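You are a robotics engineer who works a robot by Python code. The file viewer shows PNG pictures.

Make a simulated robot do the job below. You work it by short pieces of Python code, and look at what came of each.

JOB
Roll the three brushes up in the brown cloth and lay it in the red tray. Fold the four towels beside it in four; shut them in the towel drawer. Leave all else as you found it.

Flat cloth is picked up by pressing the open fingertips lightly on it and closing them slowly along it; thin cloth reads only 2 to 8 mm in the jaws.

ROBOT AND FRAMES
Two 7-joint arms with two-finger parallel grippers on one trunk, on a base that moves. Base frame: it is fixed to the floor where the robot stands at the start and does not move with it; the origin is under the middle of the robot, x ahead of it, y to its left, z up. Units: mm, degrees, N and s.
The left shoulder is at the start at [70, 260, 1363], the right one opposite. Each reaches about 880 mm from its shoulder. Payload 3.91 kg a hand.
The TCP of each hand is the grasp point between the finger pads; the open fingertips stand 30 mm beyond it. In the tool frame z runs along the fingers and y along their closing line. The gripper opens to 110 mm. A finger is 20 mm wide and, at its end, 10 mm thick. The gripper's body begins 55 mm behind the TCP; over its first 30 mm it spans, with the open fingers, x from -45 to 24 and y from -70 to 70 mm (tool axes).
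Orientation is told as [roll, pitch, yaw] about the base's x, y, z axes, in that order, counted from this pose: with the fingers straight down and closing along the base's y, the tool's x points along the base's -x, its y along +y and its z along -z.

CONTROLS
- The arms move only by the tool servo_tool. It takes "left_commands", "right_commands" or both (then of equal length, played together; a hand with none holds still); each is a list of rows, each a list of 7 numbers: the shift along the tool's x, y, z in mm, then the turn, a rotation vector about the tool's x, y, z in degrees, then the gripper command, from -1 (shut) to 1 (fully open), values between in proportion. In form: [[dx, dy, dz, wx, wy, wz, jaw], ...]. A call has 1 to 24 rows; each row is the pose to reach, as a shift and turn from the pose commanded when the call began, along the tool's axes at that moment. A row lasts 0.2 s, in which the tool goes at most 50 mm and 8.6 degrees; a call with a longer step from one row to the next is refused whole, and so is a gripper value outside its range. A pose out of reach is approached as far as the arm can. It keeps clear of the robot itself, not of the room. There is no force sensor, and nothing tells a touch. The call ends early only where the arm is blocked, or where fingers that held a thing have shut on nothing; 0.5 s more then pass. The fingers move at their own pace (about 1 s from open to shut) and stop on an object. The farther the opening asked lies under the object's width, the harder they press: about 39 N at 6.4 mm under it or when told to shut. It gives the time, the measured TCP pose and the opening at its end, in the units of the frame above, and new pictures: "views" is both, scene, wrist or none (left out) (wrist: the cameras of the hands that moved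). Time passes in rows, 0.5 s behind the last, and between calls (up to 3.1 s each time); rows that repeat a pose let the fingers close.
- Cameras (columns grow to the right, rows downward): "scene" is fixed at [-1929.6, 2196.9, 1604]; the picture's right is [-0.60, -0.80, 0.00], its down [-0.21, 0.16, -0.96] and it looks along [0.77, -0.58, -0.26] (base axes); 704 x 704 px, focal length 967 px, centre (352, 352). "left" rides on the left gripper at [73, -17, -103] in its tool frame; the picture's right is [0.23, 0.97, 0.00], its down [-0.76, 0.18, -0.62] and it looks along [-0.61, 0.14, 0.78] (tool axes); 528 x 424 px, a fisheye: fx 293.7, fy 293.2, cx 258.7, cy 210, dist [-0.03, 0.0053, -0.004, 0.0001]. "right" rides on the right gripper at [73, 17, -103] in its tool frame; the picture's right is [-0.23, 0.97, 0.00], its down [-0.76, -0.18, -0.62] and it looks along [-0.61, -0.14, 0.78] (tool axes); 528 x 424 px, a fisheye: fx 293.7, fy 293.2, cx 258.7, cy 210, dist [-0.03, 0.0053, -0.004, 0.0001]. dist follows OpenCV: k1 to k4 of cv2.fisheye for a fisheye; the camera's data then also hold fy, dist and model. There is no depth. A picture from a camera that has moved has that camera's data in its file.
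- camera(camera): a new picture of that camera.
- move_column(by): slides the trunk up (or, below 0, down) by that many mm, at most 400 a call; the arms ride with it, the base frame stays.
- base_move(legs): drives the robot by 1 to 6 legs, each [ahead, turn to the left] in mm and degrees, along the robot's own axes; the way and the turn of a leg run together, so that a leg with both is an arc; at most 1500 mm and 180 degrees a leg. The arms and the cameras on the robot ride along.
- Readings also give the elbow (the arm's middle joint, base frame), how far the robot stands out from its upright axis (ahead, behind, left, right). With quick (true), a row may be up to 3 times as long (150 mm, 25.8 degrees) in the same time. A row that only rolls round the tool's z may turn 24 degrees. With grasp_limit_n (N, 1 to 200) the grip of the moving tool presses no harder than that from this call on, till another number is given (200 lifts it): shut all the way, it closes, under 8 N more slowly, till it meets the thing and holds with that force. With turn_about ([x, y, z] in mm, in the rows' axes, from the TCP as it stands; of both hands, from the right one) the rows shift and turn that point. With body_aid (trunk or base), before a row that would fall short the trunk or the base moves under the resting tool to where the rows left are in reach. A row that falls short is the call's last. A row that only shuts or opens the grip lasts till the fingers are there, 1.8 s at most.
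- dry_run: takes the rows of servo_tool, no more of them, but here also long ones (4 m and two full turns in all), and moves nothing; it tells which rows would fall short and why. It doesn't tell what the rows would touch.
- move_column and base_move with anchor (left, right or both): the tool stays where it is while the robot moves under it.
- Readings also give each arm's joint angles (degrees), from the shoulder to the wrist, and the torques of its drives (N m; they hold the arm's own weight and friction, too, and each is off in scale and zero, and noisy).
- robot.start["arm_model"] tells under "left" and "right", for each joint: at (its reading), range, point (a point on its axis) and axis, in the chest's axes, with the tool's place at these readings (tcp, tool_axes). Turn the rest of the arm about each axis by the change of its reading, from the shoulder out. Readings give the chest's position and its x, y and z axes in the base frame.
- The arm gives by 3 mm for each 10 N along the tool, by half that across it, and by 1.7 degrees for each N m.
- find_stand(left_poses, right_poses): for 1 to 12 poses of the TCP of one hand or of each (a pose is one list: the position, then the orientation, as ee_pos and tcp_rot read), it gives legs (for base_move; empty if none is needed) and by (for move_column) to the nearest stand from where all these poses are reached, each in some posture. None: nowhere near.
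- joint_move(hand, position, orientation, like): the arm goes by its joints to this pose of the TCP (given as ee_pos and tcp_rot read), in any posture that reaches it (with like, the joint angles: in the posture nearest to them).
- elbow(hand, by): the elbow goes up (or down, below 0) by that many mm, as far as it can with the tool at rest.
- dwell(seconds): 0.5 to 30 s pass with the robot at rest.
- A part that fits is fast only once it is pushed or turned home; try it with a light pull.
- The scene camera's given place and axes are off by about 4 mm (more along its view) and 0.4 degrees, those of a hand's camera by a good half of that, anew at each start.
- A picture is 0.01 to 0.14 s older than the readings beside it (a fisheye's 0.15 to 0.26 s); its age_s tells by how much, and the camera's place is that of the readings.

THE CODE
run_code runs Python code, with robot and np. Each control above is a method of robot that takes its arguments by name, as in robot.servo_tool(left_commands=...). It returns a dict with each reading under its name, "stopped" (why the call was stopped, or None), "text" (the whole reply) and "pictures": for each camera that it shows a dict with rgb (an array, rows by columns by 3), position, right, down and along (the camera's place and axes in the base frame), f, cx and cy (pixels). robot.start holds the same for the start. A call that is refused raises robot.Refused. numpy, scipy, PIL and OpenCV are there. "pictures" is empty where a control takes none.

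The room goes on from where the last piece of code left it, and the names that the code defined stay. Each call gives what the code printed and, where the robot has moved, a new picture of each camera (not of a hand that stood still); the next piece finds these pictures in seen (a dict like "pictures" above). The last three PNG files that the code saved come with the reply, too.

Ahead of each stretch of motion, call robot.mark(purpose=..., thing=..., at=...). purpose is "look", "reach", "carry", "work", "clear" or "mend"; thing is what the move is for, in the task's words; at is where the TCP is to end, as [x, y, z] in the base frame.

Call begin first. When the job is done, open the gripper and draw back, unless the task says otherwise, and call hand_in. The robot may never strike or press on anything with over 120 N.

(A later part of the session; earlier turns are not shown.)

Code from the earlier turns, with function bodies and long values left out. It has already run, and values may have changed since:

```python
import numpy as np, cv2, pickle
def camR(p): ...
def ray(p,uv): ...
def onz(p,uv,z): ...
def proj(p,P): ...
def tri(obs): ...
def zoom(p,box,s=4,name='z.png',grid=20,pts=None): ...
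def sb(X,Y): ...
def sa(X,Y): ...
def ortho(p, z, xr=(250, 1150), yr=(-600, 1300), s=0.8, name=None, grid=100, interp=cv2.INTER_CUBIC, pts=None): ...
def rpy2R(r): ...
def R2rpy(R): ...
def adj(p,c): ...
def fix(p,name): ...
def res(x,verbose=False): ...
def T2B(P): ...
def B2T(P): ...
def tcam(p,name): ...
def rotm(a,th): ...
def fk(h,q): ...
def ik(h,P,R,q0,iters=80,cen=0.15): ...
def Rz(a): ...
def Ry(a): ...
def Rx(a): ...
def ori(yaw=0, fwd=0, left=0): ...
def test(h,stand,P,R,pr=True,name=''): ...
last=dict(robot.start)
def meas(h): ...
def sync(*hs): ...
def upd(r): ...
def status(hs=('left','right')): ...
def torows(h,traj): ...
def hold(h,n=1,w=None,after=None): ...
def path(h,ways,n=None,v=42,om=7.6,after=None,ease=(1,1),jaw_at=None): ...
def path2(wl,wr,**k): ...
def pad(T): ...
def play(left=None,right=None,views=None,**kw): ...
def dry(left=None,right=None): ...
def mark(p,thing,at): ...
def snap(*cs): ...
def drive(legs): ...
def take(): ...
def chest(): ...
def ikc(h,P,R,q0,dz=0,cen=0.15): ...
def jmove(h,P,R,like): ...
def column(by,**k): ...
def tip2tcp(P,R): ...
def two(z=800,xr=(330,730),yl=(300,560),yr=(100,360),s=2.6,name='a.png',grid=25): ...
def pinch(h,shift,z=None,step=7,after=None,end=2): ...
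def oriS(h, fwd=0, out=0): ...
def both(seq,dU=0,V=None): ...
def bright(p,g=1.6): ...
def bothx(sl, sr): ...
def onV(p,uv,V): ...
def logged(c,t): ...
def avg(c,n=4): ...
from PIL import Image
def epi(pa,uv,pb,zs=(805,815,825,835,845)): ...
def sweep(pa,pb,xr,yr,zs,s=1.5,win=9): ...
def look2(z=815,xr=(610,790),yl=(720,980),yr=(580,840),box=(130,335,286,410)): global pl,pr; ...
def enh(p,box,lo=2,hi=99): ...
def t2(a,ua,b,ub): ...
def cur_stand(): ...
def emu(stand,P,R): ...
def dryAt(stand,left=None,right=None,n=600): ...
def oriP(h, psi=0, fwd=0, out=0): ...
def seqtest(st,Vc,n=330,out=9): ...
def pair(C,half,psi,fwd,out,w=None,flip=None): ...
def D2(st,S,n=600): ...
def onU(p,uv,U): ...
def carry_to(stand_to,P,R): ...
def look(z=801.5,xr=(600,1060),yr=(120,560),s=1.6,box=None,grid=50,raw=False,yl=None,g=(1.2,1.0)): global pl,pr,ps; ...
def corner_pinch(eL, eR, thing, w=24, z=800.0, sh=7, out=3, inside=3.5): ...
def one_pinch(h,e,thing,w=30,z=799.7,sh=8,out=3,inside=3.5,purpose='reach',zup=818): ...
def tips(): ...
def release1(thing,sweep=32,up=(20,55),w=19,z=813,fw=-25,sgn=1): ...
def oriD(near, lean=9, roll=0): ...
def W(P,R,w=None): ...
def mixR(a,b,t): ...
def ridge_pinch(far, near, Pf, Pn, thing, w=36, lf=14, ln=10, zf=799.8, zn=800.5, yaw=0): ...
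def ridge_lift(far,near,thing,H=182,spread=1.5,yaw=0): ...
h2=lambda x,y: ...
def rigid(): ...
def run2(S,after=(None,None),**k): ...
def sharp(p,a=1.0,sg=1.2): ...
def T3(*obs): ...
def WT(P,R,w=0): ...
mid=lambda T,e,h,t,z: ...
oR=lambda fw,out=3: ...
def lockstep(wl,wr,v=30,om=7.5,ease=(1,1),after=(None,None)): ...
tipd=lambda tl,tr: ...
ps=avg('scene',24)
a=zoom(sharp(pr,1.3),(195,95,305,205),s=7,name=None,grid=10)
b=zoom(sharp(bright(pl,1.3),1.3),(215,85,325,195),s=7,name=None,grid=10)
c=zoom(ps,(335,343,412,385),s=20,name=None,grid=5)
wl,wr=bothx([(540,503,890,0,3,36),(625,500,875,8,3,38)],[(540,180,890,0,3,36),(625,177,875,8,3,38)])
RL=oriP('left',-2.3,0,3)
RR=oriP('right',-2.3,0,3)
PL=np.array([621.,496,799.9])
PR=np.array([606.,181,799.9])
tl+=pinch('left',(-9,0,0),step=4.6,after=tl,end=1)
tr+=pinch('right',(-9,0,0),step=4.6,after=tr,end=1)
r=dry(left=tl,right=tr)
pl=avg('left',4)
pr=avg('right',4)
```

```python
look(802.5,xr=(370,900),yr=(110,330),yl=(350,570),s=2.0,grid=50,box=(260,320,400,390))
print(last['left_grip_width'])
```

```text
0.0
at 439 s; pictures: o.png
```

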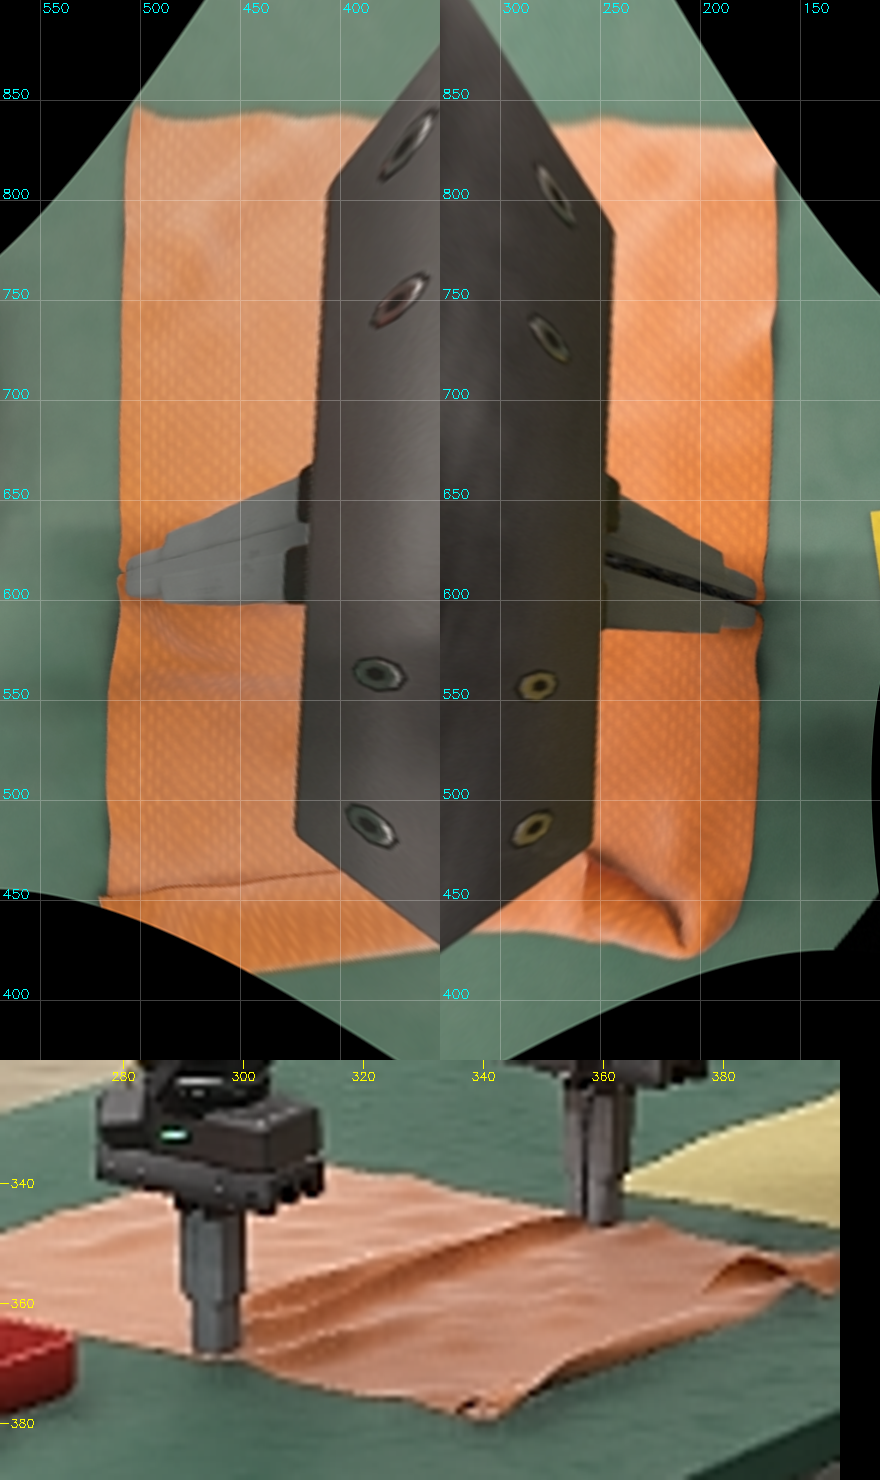

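```python
TL,TR=tips()
tl,tr=lockstep([W(TL+[0,1,55],RL,0)],[W(TR+[0,-1,55],RR,0)],v=18,ease=(1,1))
mark('work','orange towel',(TL+TR)/2+[0,0,290]); play(left=tl,right=tr); status()
pl=avg('left',4); ps=avg('scene',6)
Image.fromarray(np.hstack([zoom(bright(pl,1.2),(190,90,340,220),s=5,name=None),zoom(ps,(250,310,380,375),s=10,name=None)])).save('/tmp/z.png')
```

```text
t=440.6 stopped=None base U,V,hd=152,231,0.7 chest z=1302.1
  left [611.8 499.3 885.8] d [-0.2  0.7  0.9] rpy [  0.3  -3.  -92.5] w 0.0 q [  85   38 -115  106  -61  -11   62] elb [ 530  704 1259] tq [18.56, 1.01, 6.42, -0.46, -0.11, 0.26, -0.11]
  right [596.3 179.1 885. ] d [-0.7  0.6  0.1] rpy [-0.1 -2.9 87.7] w 2.6 q [  82    8 -111   98  -66  -11   92] elb [ 597  -51 1239] tq [21.09, -1.06, 7.43, -0.27, 0.02, 0.06, 0.1]
at 441 s; pictures: scene, right, left
```

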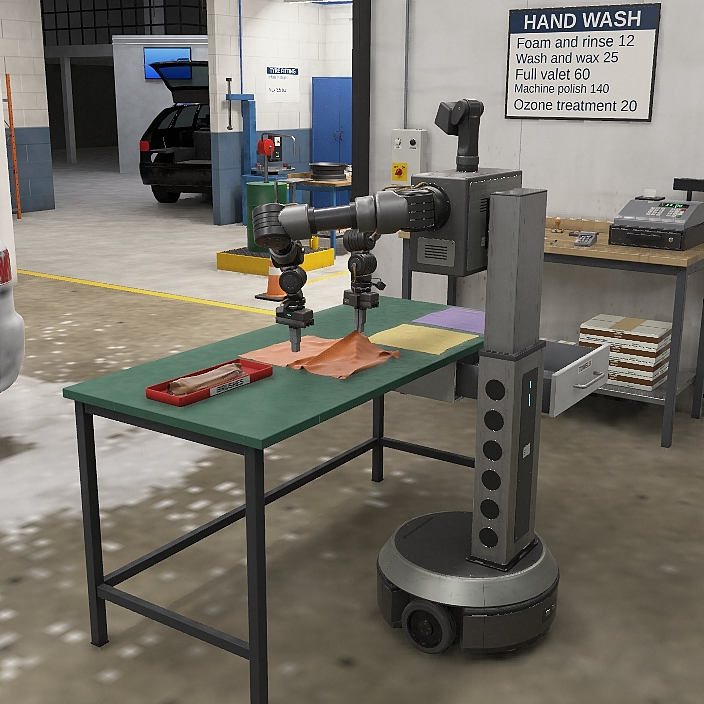

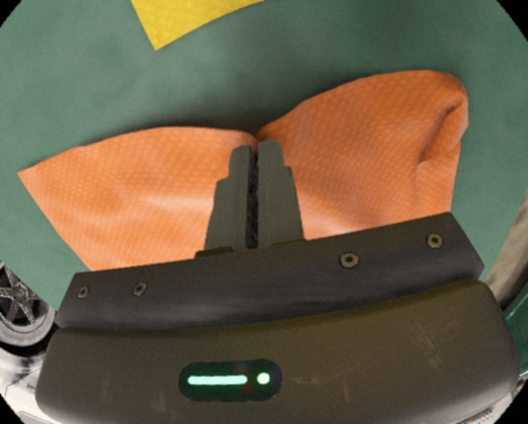

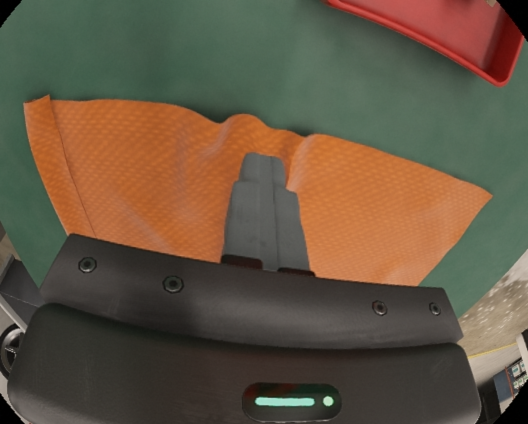

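```python
pl=avg('left',8); ps=avg('scene',10)
a=ortho(bright(pl,1.2),803,xr=(400,860),yr=(400,560),s=2.2,grid=25)
b=zoom(sharp(bright(pl,1.2)),(180,90,340,200),s=5,name=None,grid=20); c=zoom(ps,(270,345,320,374),s=16,name=None,grid=10)
bc=np.vstack([b,c]); a=np.pad(a,((0,bc.shape[0]-a.shape[0]),(0,0),(0,0)))
Image.fromarray(np.hstack([a,bc])).save('/tmp/z.png')
```

```text
at 441 s; pictures: z.png
```

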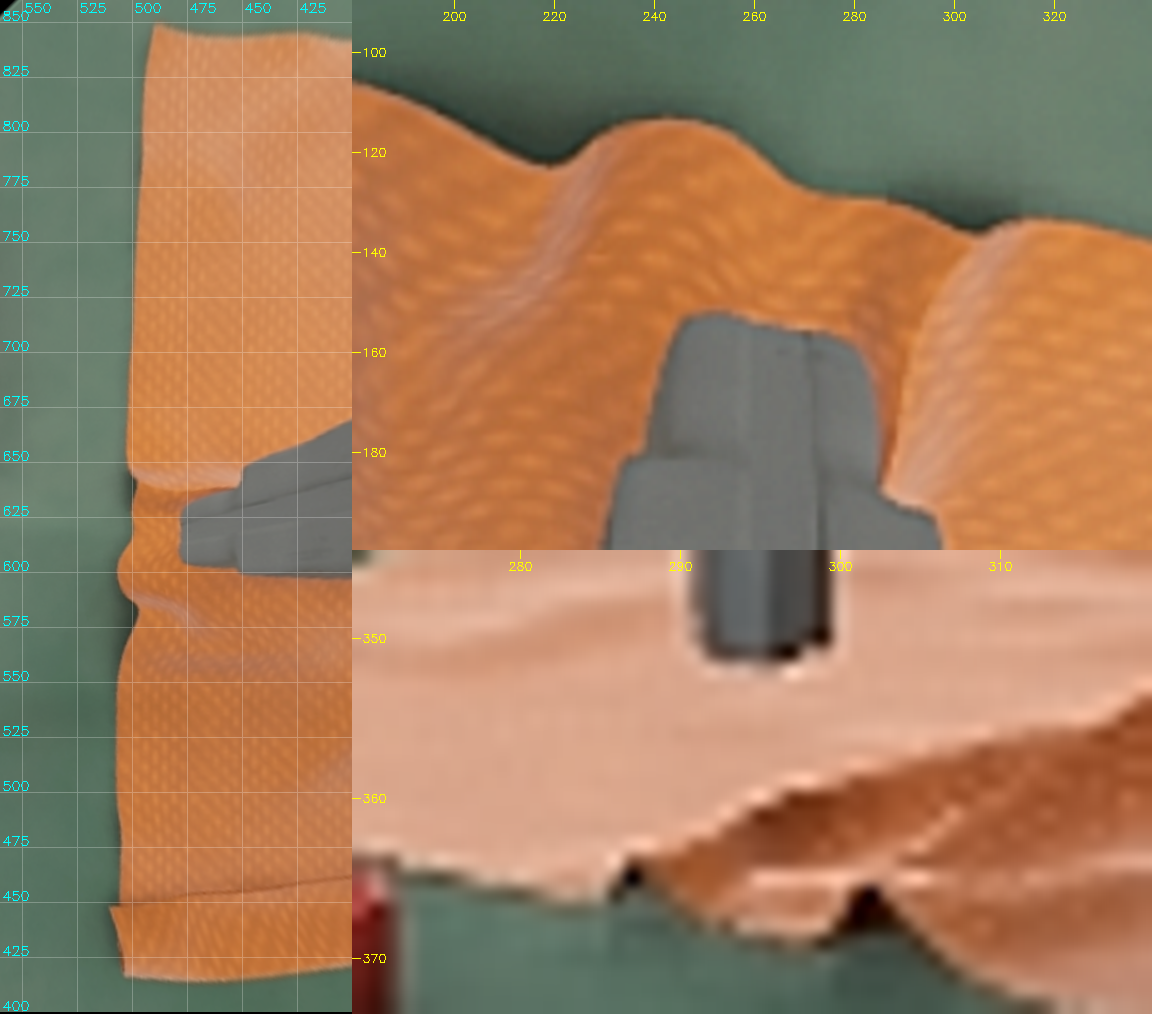

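```python
PL=np.array([611.,490,799.9])
t=path('left',[W(PL+[0,0,24],RL,36),W(PL+[0,0,10],RL,38),W(PL,RL,38)],v=14)
t+=hold('left',1,after=t)
t+=pinch('left',(-8,0,0),step=4.3,after=t,end=1)
r=dry(left=t); assert 'every row' in r['text']
mark('mend','orange towel',PL+[0,0,30]); play(left=t,grasp_limit_n=7); status(('left',))
pl=avg('left',4); zoom(bright(pl,1.2),(190,90,340,220),s=5,name='/tmp/z.png');
```

```text
every row is in reach
t=445.1 stopped=None base U,V,hd=152,231,0.7 chest z=1301.4
  left [602.9 491.7 832.3] d [-0.1  0.1  2.4] rpy [  0.3  -2.9 -92.2] w 3.0 q [  79   36 -118  101  -55  -14   60] elb [ 532  691 1224] tq [16.62, 2.07, 4.19, 0.28, -0.15, 0.13, -0.08]
at 445 s; pictures: scene, left, z.png
```

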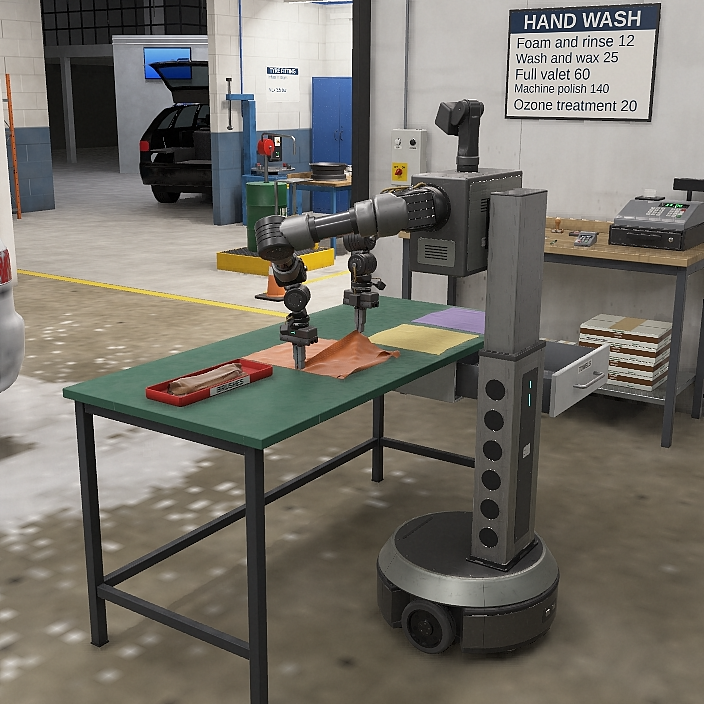

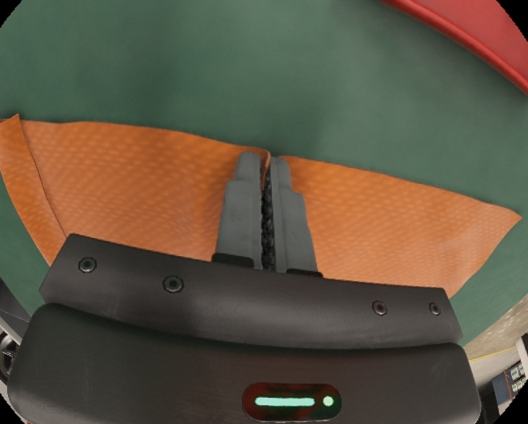

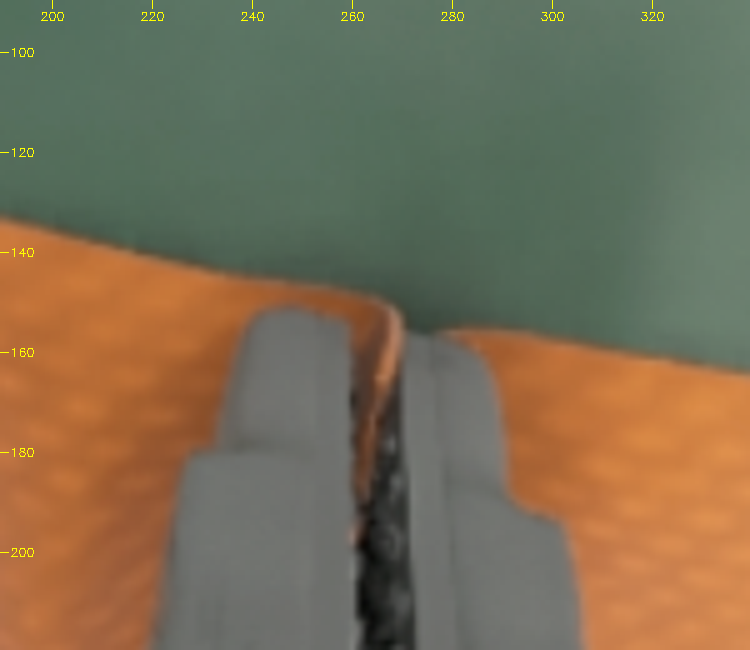

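```python
print(np.round(onz(pl,np.array([[522,217],[18,115]]),803)))
TL,TR=tips(); print(TL,TR)
wl=[W((602,492,880),RL,0),W((580,493,980),oriP('left',-1,-8,3),0),W((540,493,1062),oriS('left',-16,3),0)]
wr=[W((595,179,900),RR,0),W((577,178,994),oriP('right',-1,-8,3),0),W((540,177,1076),oriS('right',-16,3),0)]
tl,tr=lockstep(wl,wr,v=24); print(tipd(tl,tr))
def lay_seq(pts,VL,VR,dzl=0):
    return [W((u,VL,max(z+dzl,812)),oriS('left',fw,3),0) for u,z,fw in pts],[W((u,VR,z),oriS('right',fw,3),0) for u,z,fw in pts]
pts=[(455,1045,-25),(450,1034,-25),(530,1008,-20),(630,925,-12),(715,835,-3),(735,815,0)]
a,b=lockstep(*lay_seq(pts,493,177,-14),after=(tl,tr))
r=dry(left=tl+a,right=tr+b)
r=dry(left=tl,right=tr)
if 'every row' in r['text']:
    mark('work','orange towel',(540,335,1100)); play(left=tl,right=tr,grasp_limit_n=16); status()
    for i in range(30): robot.camera(camera='left')
    pl=avg('left',4); pr=avg('right',4); ps=avg('scene',8)
    zoom(ps,(280,240,420,380),s=8,name='/tmp/z.png');
```

```text
[[824. 501. 803.]
 [455. 510. 803.]]
[603.  490.  799.9] [597.  180.  854.9]
[315, 314, 314, 314, 314, 314, 315, 315, 315, 316, 316, 316, 316, 316]
every row is in reach
every row is in reach
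t=448.4 stopped=None base U,V,hd=152,231,0.7 chest z=1301.0
  left [ 547.4  495.6 1091.2] d [-0.8  1.1  0.4] rpy [-16.1  -2.8 -89.2] w 3.0 q [ 114   40 -116  123  -72   27   80] elb [ 505  711 1416] tq [17.17, -1.43, 6.1, -2.28, -0.27, 0.43, -0.12]
  right [ 547.8  175.9 1104.8] d [-0.4  0.5  0. ] rpy [15.9 -2.6 89.2] w 2.6 q [ 108   12 -102  112  -69   28  104] elb [ 584  -74 1413] tq [19.62, 0.43, 7.77, -3.22, 0.09, 0.39, 0.1]
at 450 s; pictures: scene, right, left, z.png
```

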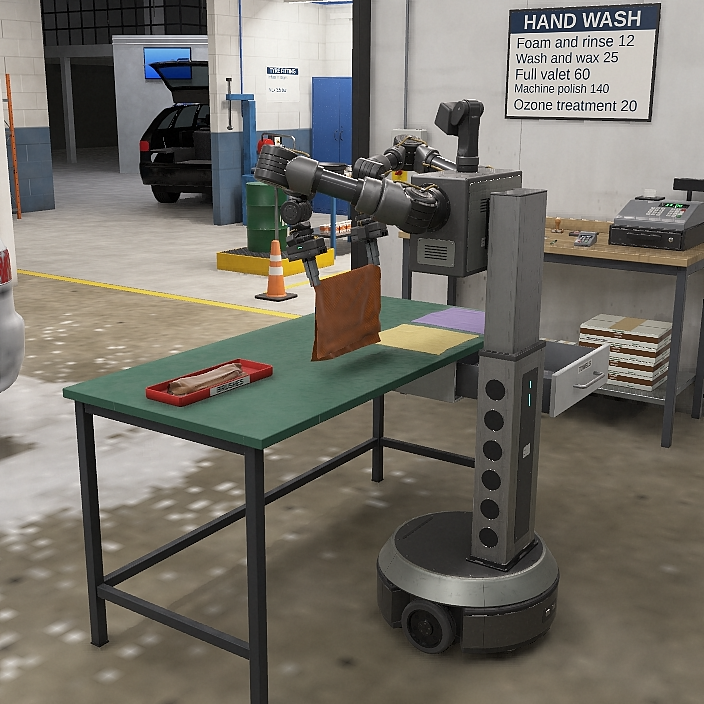

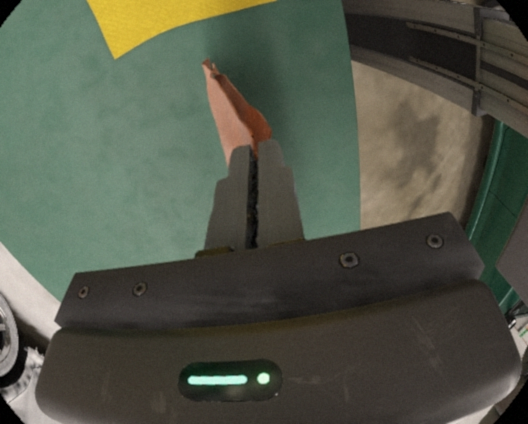

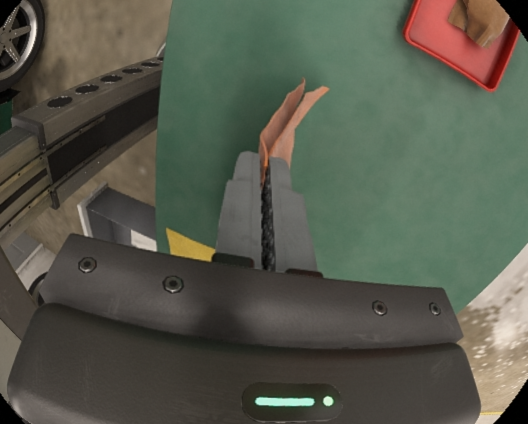

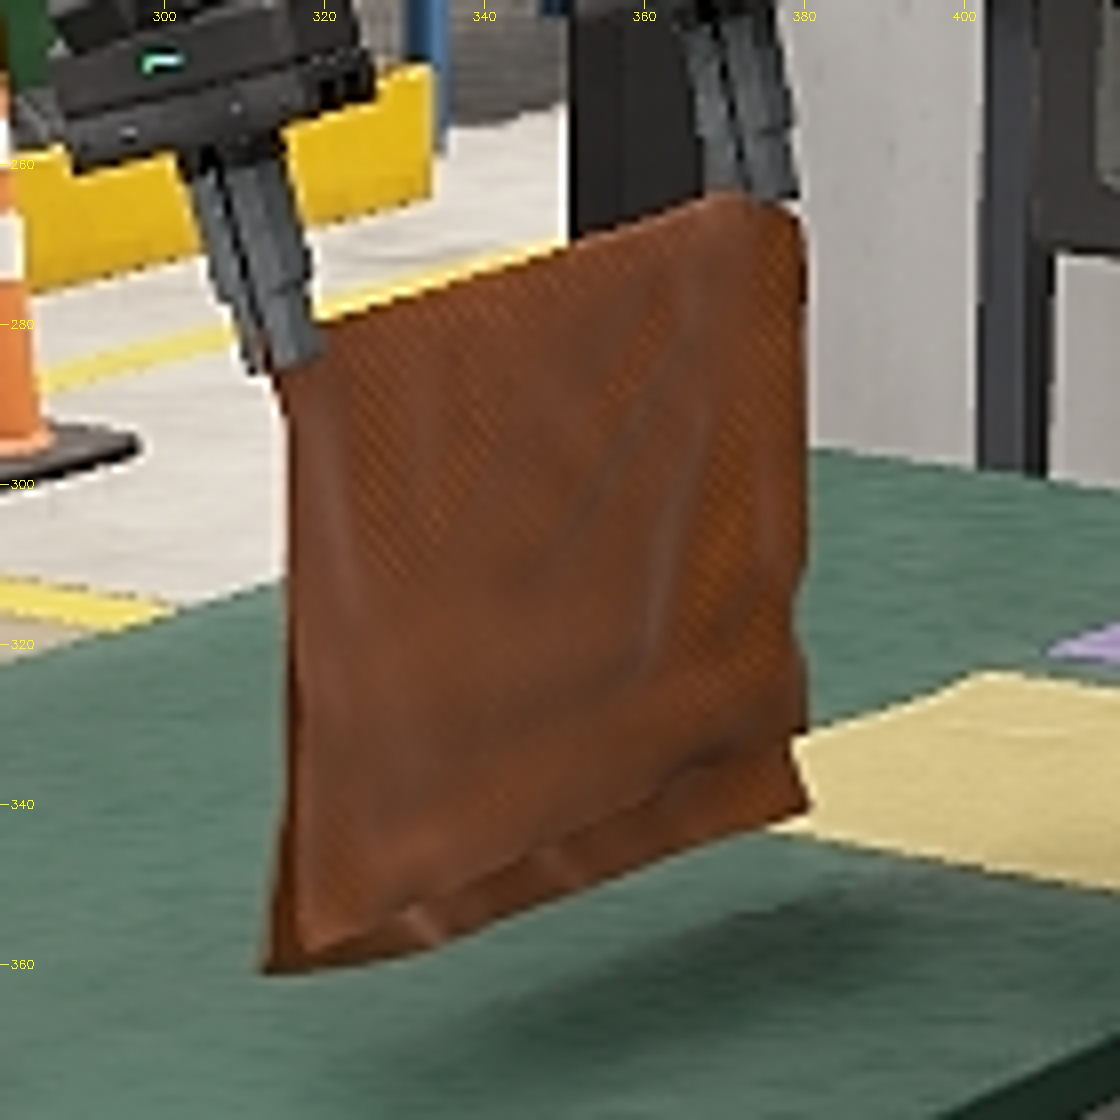

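```python
R_=[(470,1056,-24),(452,1047,-25),(535,1022,-20),(632,932,-12),(715,840,-4),(734,817,-2)]
L_=[(470,1041,-24),(452,1031,-25),(535,1006,-20),(628,920,-12),(705,834,-4),(719,816,-2)]
wl=[W((u,493,z),oriS('left',fw,3),0) for u,z,fw in L_]; wr=[W((u,177,z),oriS('right',fw,3),0) for u,z,fw in R_]
tl,tr=lockstep(wl,wr,v=24); print(len(tl))
a,b=lockstep([W((760,493,815),oriS('left',-2,3),20)],[W((765,177,815),oriS('right',-2,3),20)],after=(tl,tr))
r=dry(left=tl+a,right=tr+b)
if 'every row' in r['text']:
    mark('work','orange towel',(727,335,846)); play(left=tl,right=tr); status()
    look(804,xr=(450,800),yr=(120,330),yl=(340,550),s=2.6,grid=25,box=(250,310,400,385))
```

```text
21
every row is in reach
t=455.6 stopped=None base U,V,hd=152,231,0.7 chest z=1302.2
  left [720.  494.8 846.2] d [-0.1  0.3  0.3] rpy [ -2.2  -2.9 -90.1] w 3.0 q [  85   23 -126   73  -51    9   53] elb [ 573  619 1252] tq [22.35, 1.33, 5.39, -1.91, -0.15, 0.19, -0.1]
  right [735.1 176.  846.9] d [ 0.   0.6 -0. ] rpy [ 1.9 -3.1 90. ] w 2.6 q [  82   -4 -127   56  -53   16   67] elb [ 594   19 1235] tq [24.63, -1.92, 5.88, -3.12, 0.17, -0.11, 0.13]
at 456 s; pictures: scene, right, left, o.png
```

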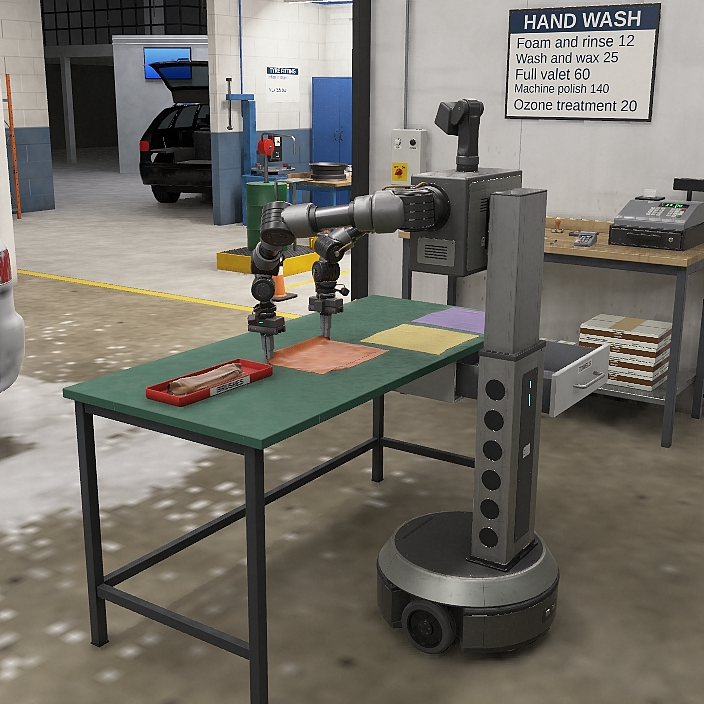

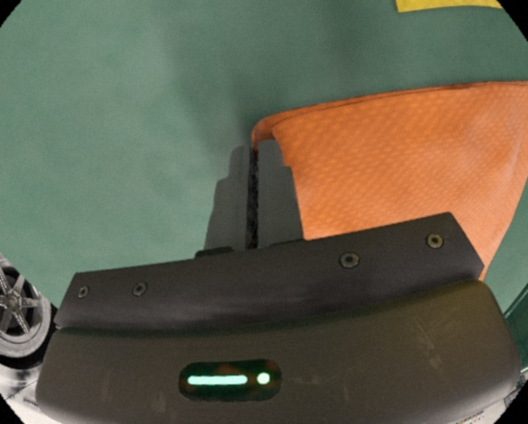

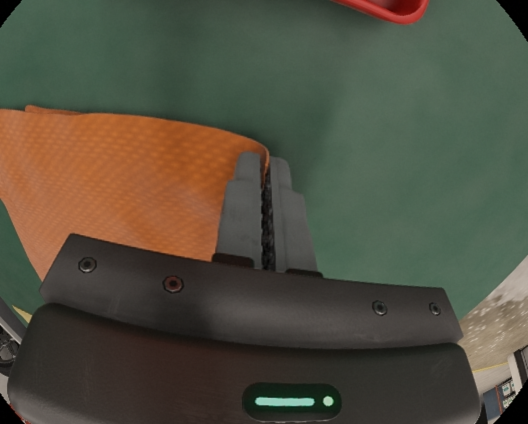

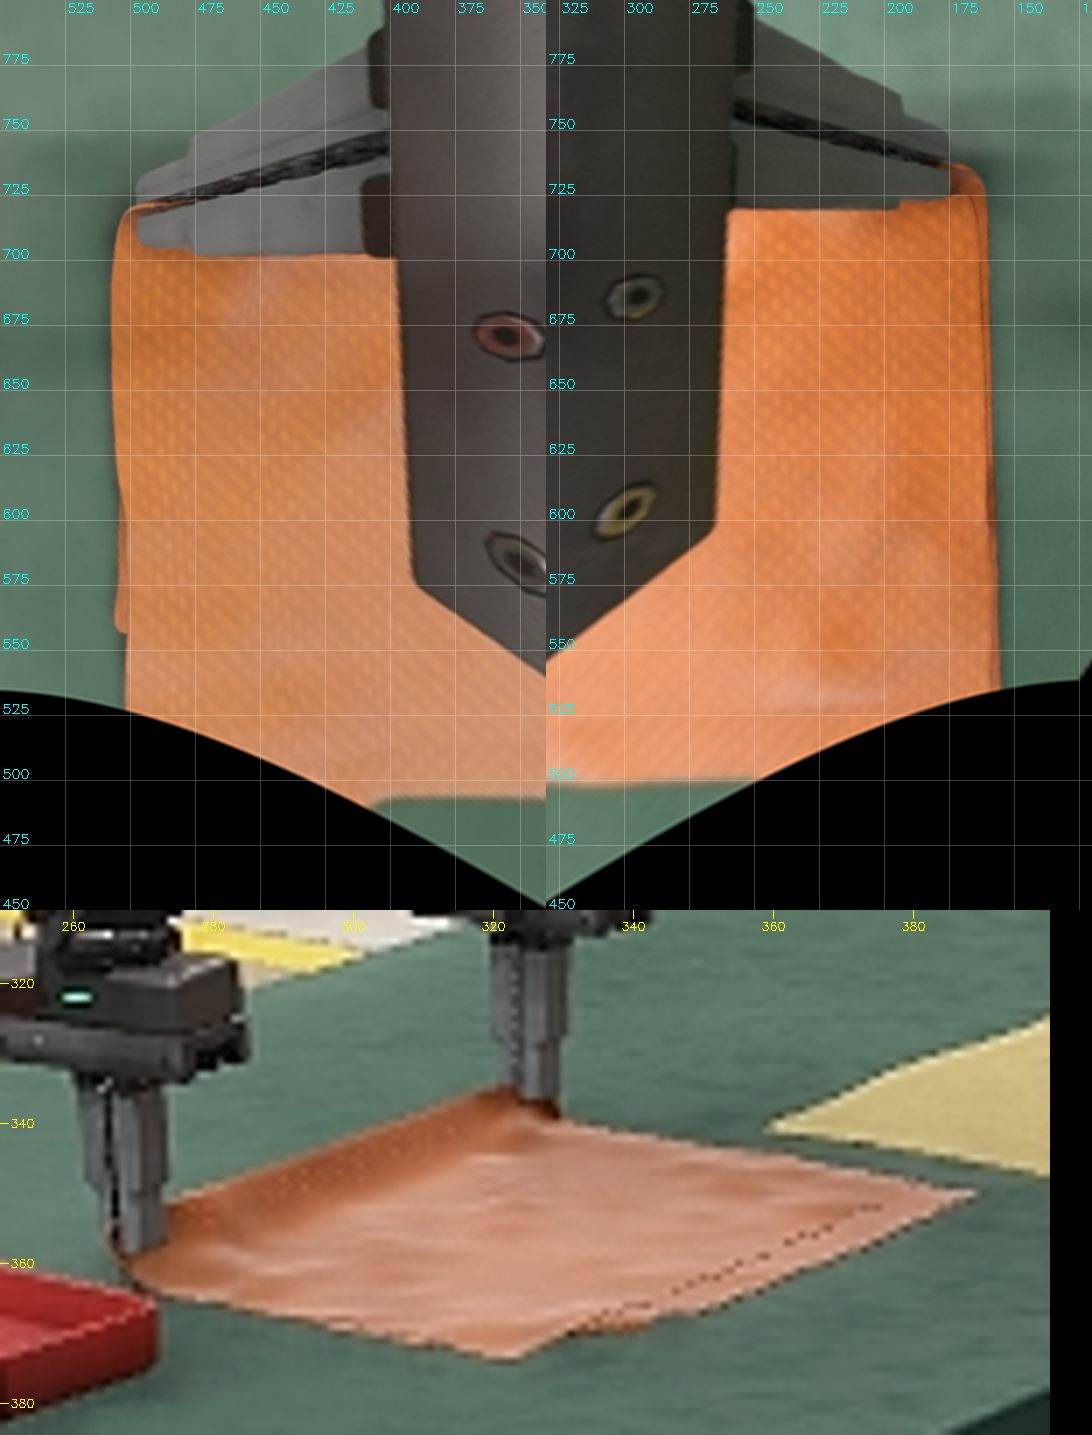

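```python
ol=[W((719+d,493,815),oriS('left',-2,3),20) for d in(2,6,11)]; orr=[W((734+d,177,815),oriS('right',-2,3),20) for d in(2,6,11)]
a,b=lockstep([W((765,493,814),oriS('left',0,3),20),W((772,490,835),oriS('left',2,3),24)],[W((768,177,814),oriS('right',0,3),20),W((772,180,835),oriS('right',2,3),24)],after=(ol,orr),v=16,ease=(0,0))
ol+=a; orr+=b
Rf,Rn=oriD(False,5),oriD(True,8)
a,b=lockstep([W((765,450,872),mixR(ol[-1][1],Rf,.3),34),W((745,333,862),Rf,38)],[W((700,200,875),mixR(orr[-1][1],Rn,.3),34),W((505,333,862),Rn,38)],after=(ol,orr),v=40,om=8,ease=(0,1))
ol+=a; orr+=b
a,b=lockstep([W((742,333,802),Rf),W((742,333,1000),Rf)],[W((508,333,802),Rn),W((508,333,1000),Rn)],after=(ol,orr))
print(len(ol)); r=dry(left=ol+a,right=orr+b)
if 'every row' in r['text']:
    mark('reach','orange towel',(625,333,832)); play(left=ol,right=orr); status()
    look(804,xr=(450,800),yr=(130,540),s=1.8,grid=25,box=(250,290,400,385))
```

```text
20
every row is in reach
t=460.1 stopped=None base U,V,hd=152,231,0.7 chest z=1301.2
  left [746.9 333.4 891.9] d [-0.7  0.4  0. ] rpy [  0.1  -4.8 179.7] w 38.5 q [  88    0 -126   57  -60   21  -28] elb [ 597  465 1268] tq [23.87, 0.69, 4.7, -2.99, -0.12, 0.09, -0.02]
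  right [500.7 333.6 891.9] d [-0.2  0.6  0.2] rpy [   0.3    8.1 -179.7] w 38.1 q [  86  -24 -119   94  -67  -12   28] elb [ 555  150 1264] tq [16.41, -1.26, 7.58, -1.12, 0.06, -0.12, 0.05]
at 460 s; pictures: scene, right, left, o.png
```

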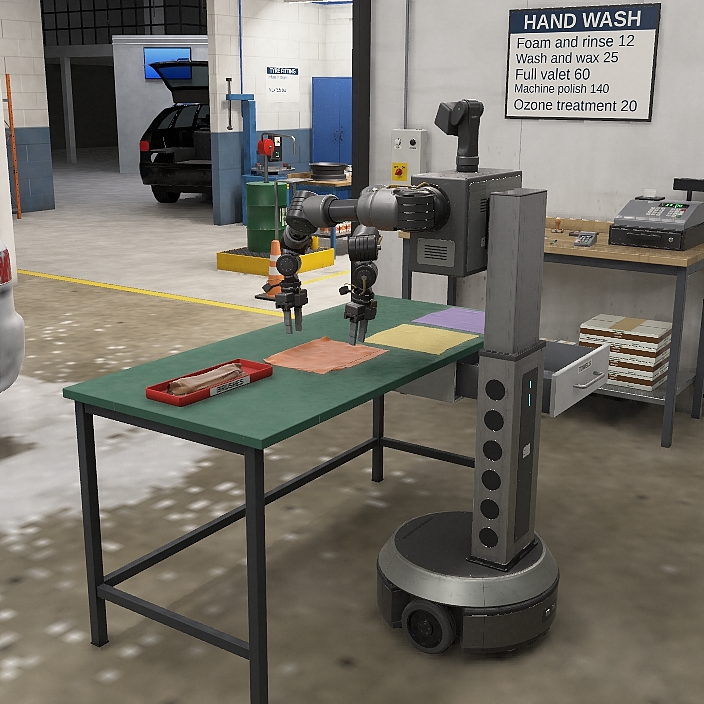

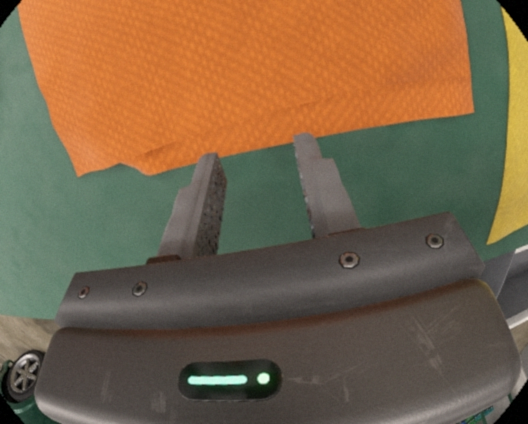

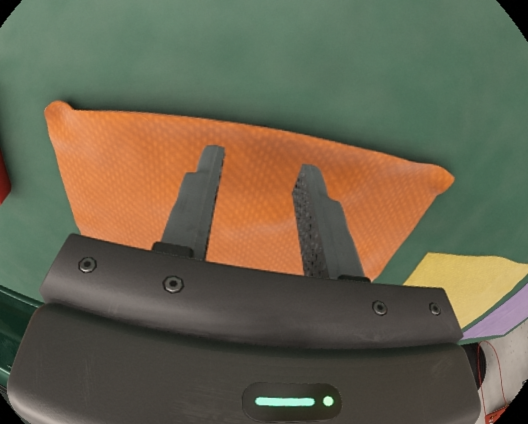

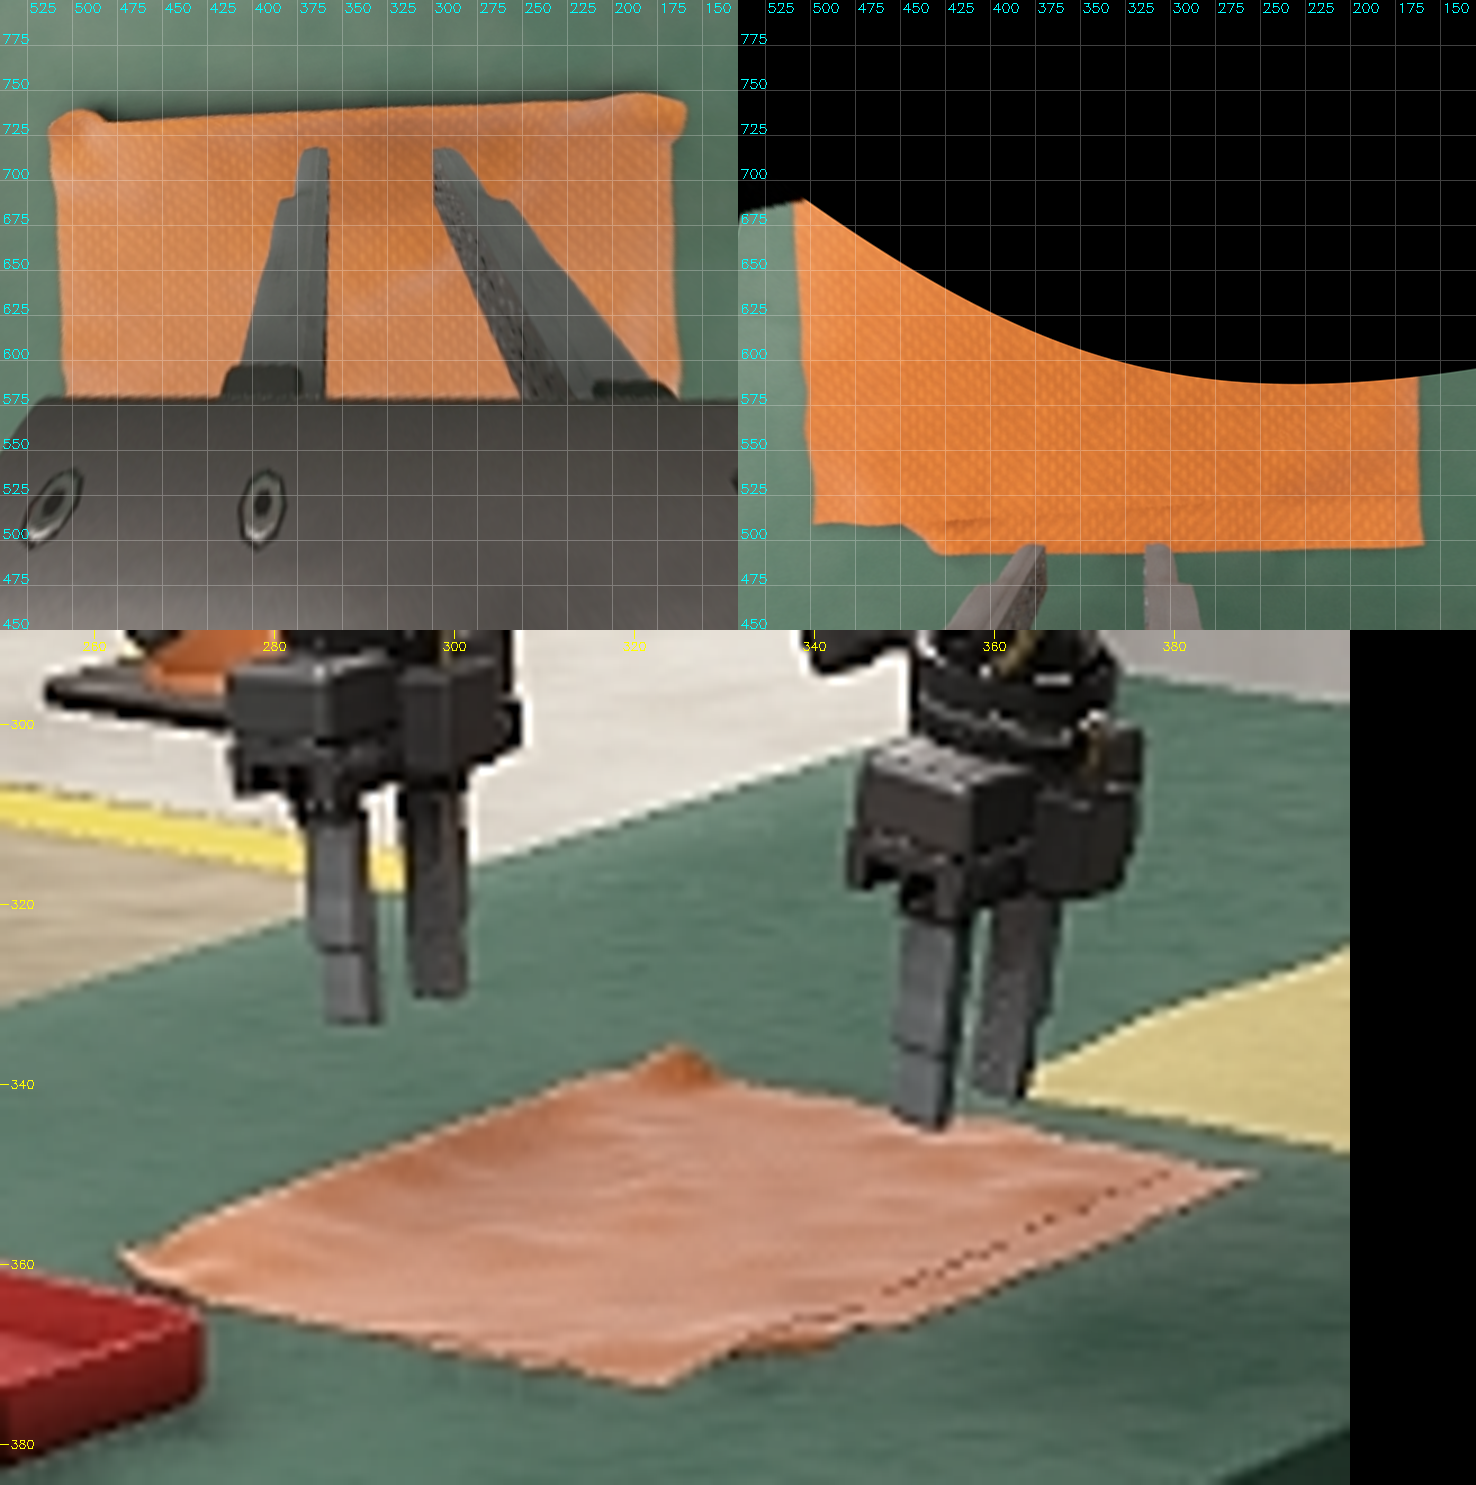

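```python
status(); print(tips())
```

```text
t=460.1 stopped=None base U,V,hd=152,231,0.7 chest z=1301.2
  left [746.9 333.4 891.9] d [-0.7  0.4  0. ] rpy [  0.1  -4.8 179.7] w 38.5 q [  88    0 -126   57  -60   21  -28] elb [ 597  465 1268] tq [23.87, 0.69, 4.7, -2.99, -0.12, 0.09, -0.02]
  right [500.7 333.6 891.9] d [-0.2  0.6  0.2] rpy [   0.3    8.1 -179.7] w 38.1 q [  86  -24 -119   94  -67  -12   28] elb [ 555  150 1264] tq [16.41, -1.26, 7.58, -1.12, 0.06, -0.12, 0.05]
[array([745., 333., 862.]), array([505., 333., 862.])]
at 460 s; pictures: none, as the robot has not moved
```

```python
look(z=803,xr=(420,820),yr=(110,550),s=1.5,raw=True)
Image.fromarray(ps['rgb']).resize((1056,1056),Image.LANCZOS).save('/tmp/left_now.png')
```

```text
at 460 s; pictures: o.png, right_now.png, left_now.png
```

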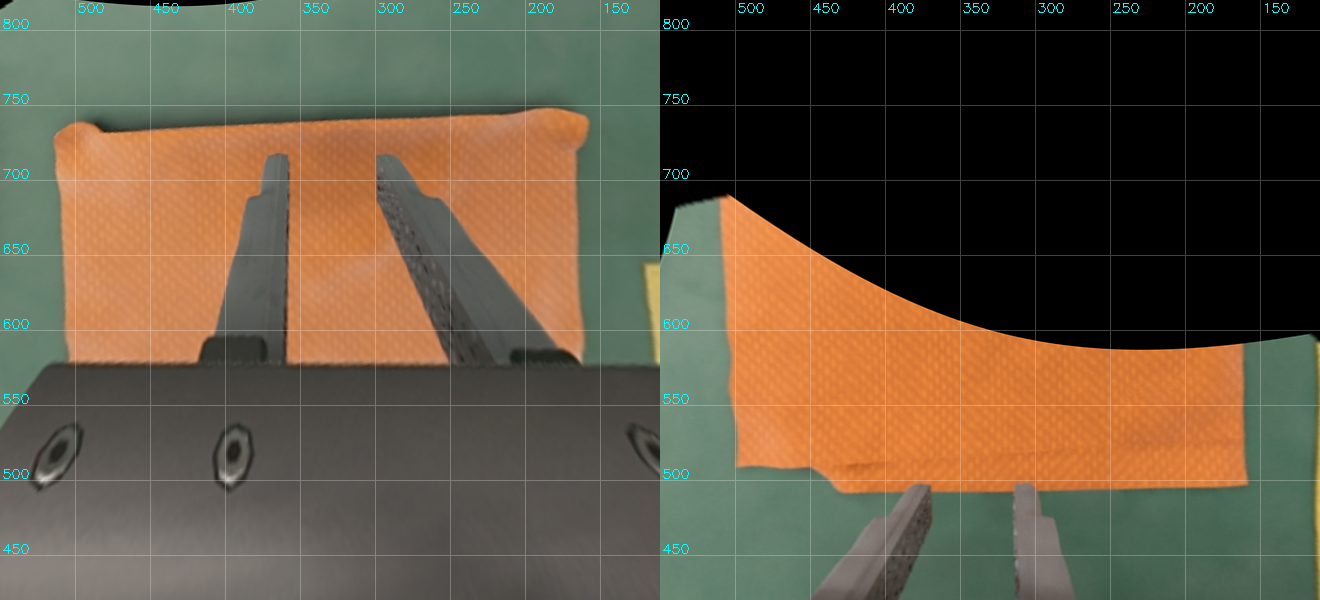

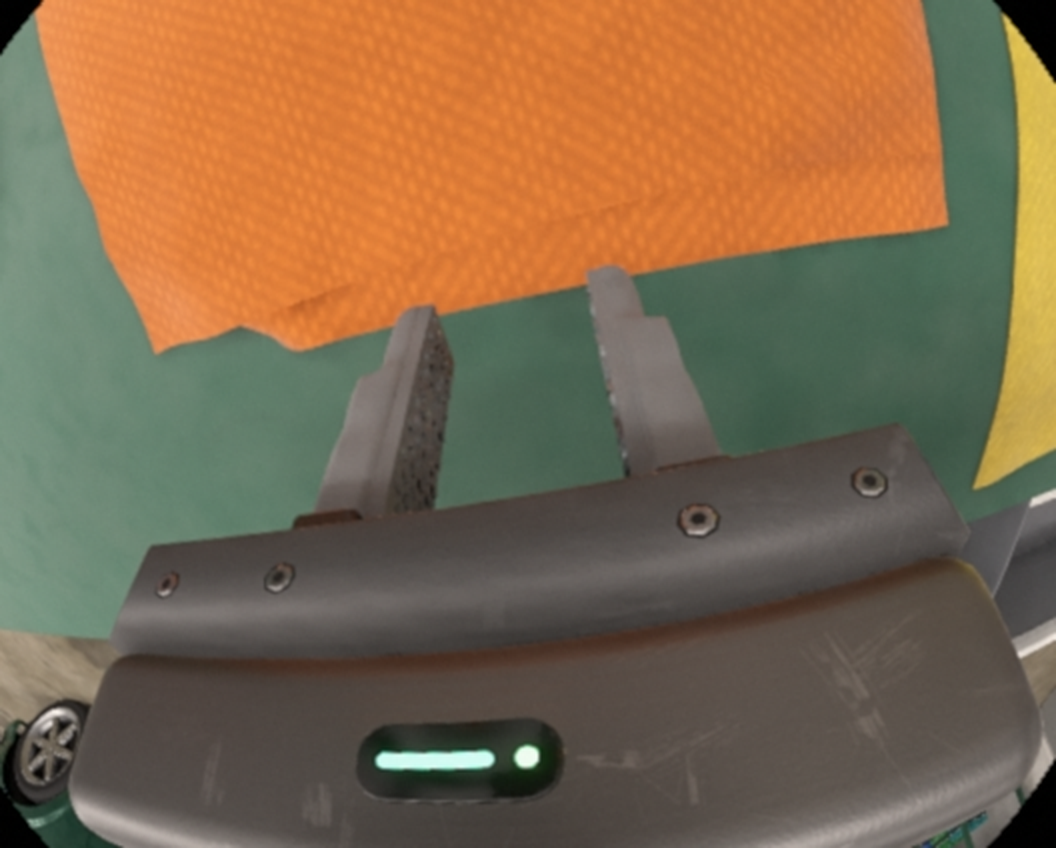

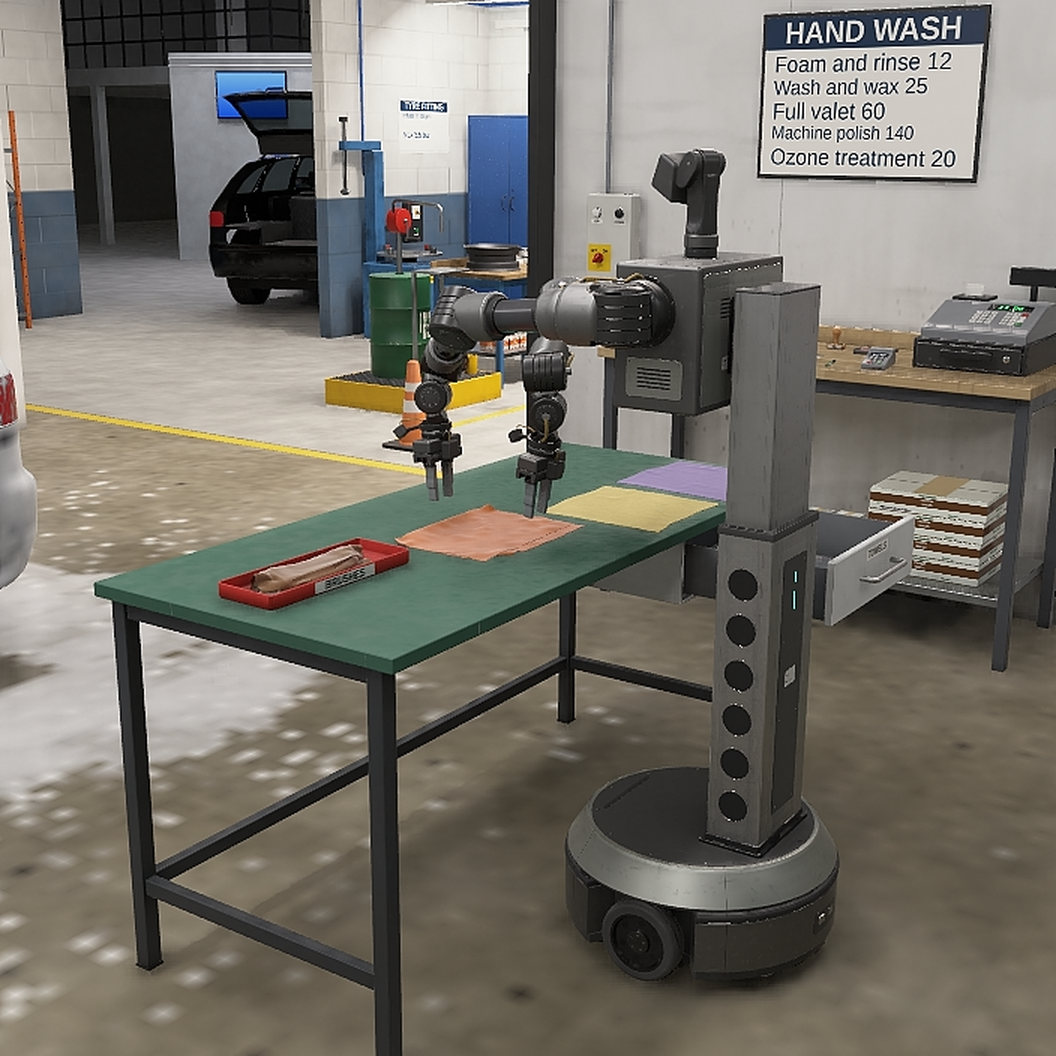

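```python
def ridge_pinch(far,near,Pf,Pn,thing,w=36,lf=14,ln=10,zf=799.8,zn=800.5,yaw=0,sh=7,lim=None,go=True,zup=16):
    Rf=Rz(yaw)@oriD(False,lf); Rn=Rz(yaw)@oriD(True,ln); e=Rz(yaw)@np.array([1.,0,0]); ev=Rz(yaw)@np.array([0,1.,0])
    cf=np.r_[Pf,zf]-e*10*np.cos(np.radians(lf))+[0,0,10*np.sin(np.radians(lf))]
    cn=np.r_[Pn,zn]+e*10*np.cos(np.radians(ln))+[0,0,10*np.sin(np.radians(ln))]
    ws={far:[W(cf+[0,0,zup],Rf,w),W(cf,Rf,w)],near:[W(cn+[0,0,zup],Rn,w),W(cn,Rn,w)]}
    T=dict(zip(('left','right'),path2(ws['left'],ws['right'],v=16)))
    for h in T:
        T[h]+=pinch(h,ev*sh,step=5,after=T[h],end=1)
        T[h]+=hold(h,1,after=T[h])
    r=dry(**T); assert 'every row' in r['text']
    if go:
        mark('reach',thing,(cf+cn)/2+[0,0,30]); play(**T,**({'grasp_limit_n':lim} if lim else {})); status()
    return cf,cn,Rf,Rn
for lf in (12,9,6):
    try:
        print(lf, ridge_pinch('left','right',(739,338),(500,329.5),'orange towel',w=38,lf=lf,ln=10,yaw=2,go=False)[:2])
    except AssertionError: print('fail',lf)
```

```text
every row is in reach
12 (array([729.2, 337.7, 801.9]), array([509.8, 329.8, 802.2]))
every row is in reach
9 (array([729.1, 337.7, 801.4]), array([509.8, 329.8, 802.2]))
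every row is in reach
6 (array([729.1, 337.7, 800.8]), array([509.8, 329.8, 802.2]))
at 460 s; pictures: scene
```

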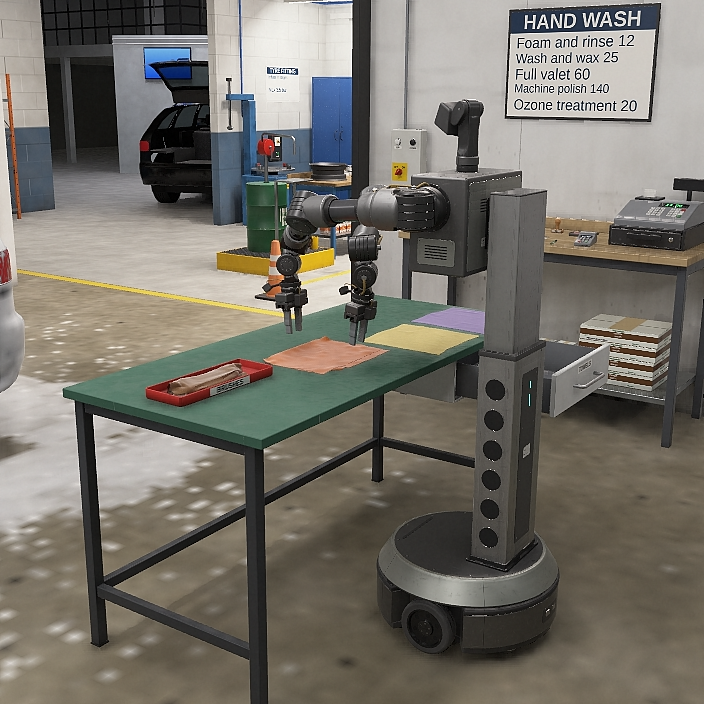

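```python
cf,cn,Rf,Rn=ridge_pinch('left','right',(739,338),(500,329.5),'orange towel',w=38,lf=7,ln=10,zf=800.2,zn=800.0,yaw=2,lim=7)
look(z=803,xr=(420,820),yr=(110,550),s=1.5,raw=True)
```

```text
every row is in reach
t=468.7 stopped=None base U,V,hd=152,231,0.7 chest z=1302.2
  left [731.5 345.5 832.7] d [-1.   0.7  1.5] rpy [  -0.1   -6.8 -178. ] w 0.0 q [  80   -1 -126   50  -59   19  -31] elb [ 588  461 1217] tq [22.37, 0.13, 3.72, -2.18, -0.07, 0.25, 0.0]
  right [503.6 337.  833. ] d [-0.7  0.4  1.7] rpy [  -0.2   10.3 -177.8] w 7.0 q [  74  -23 -119   85  -69  -22   18] elb [ 545  142 1196] tq [14.36, -4.48, 6.47, 0.38, 0.24, 0.13, 0.04]
at 469 s; pictures: scene, right, left, o.png, left_now.png, right_now.png
```

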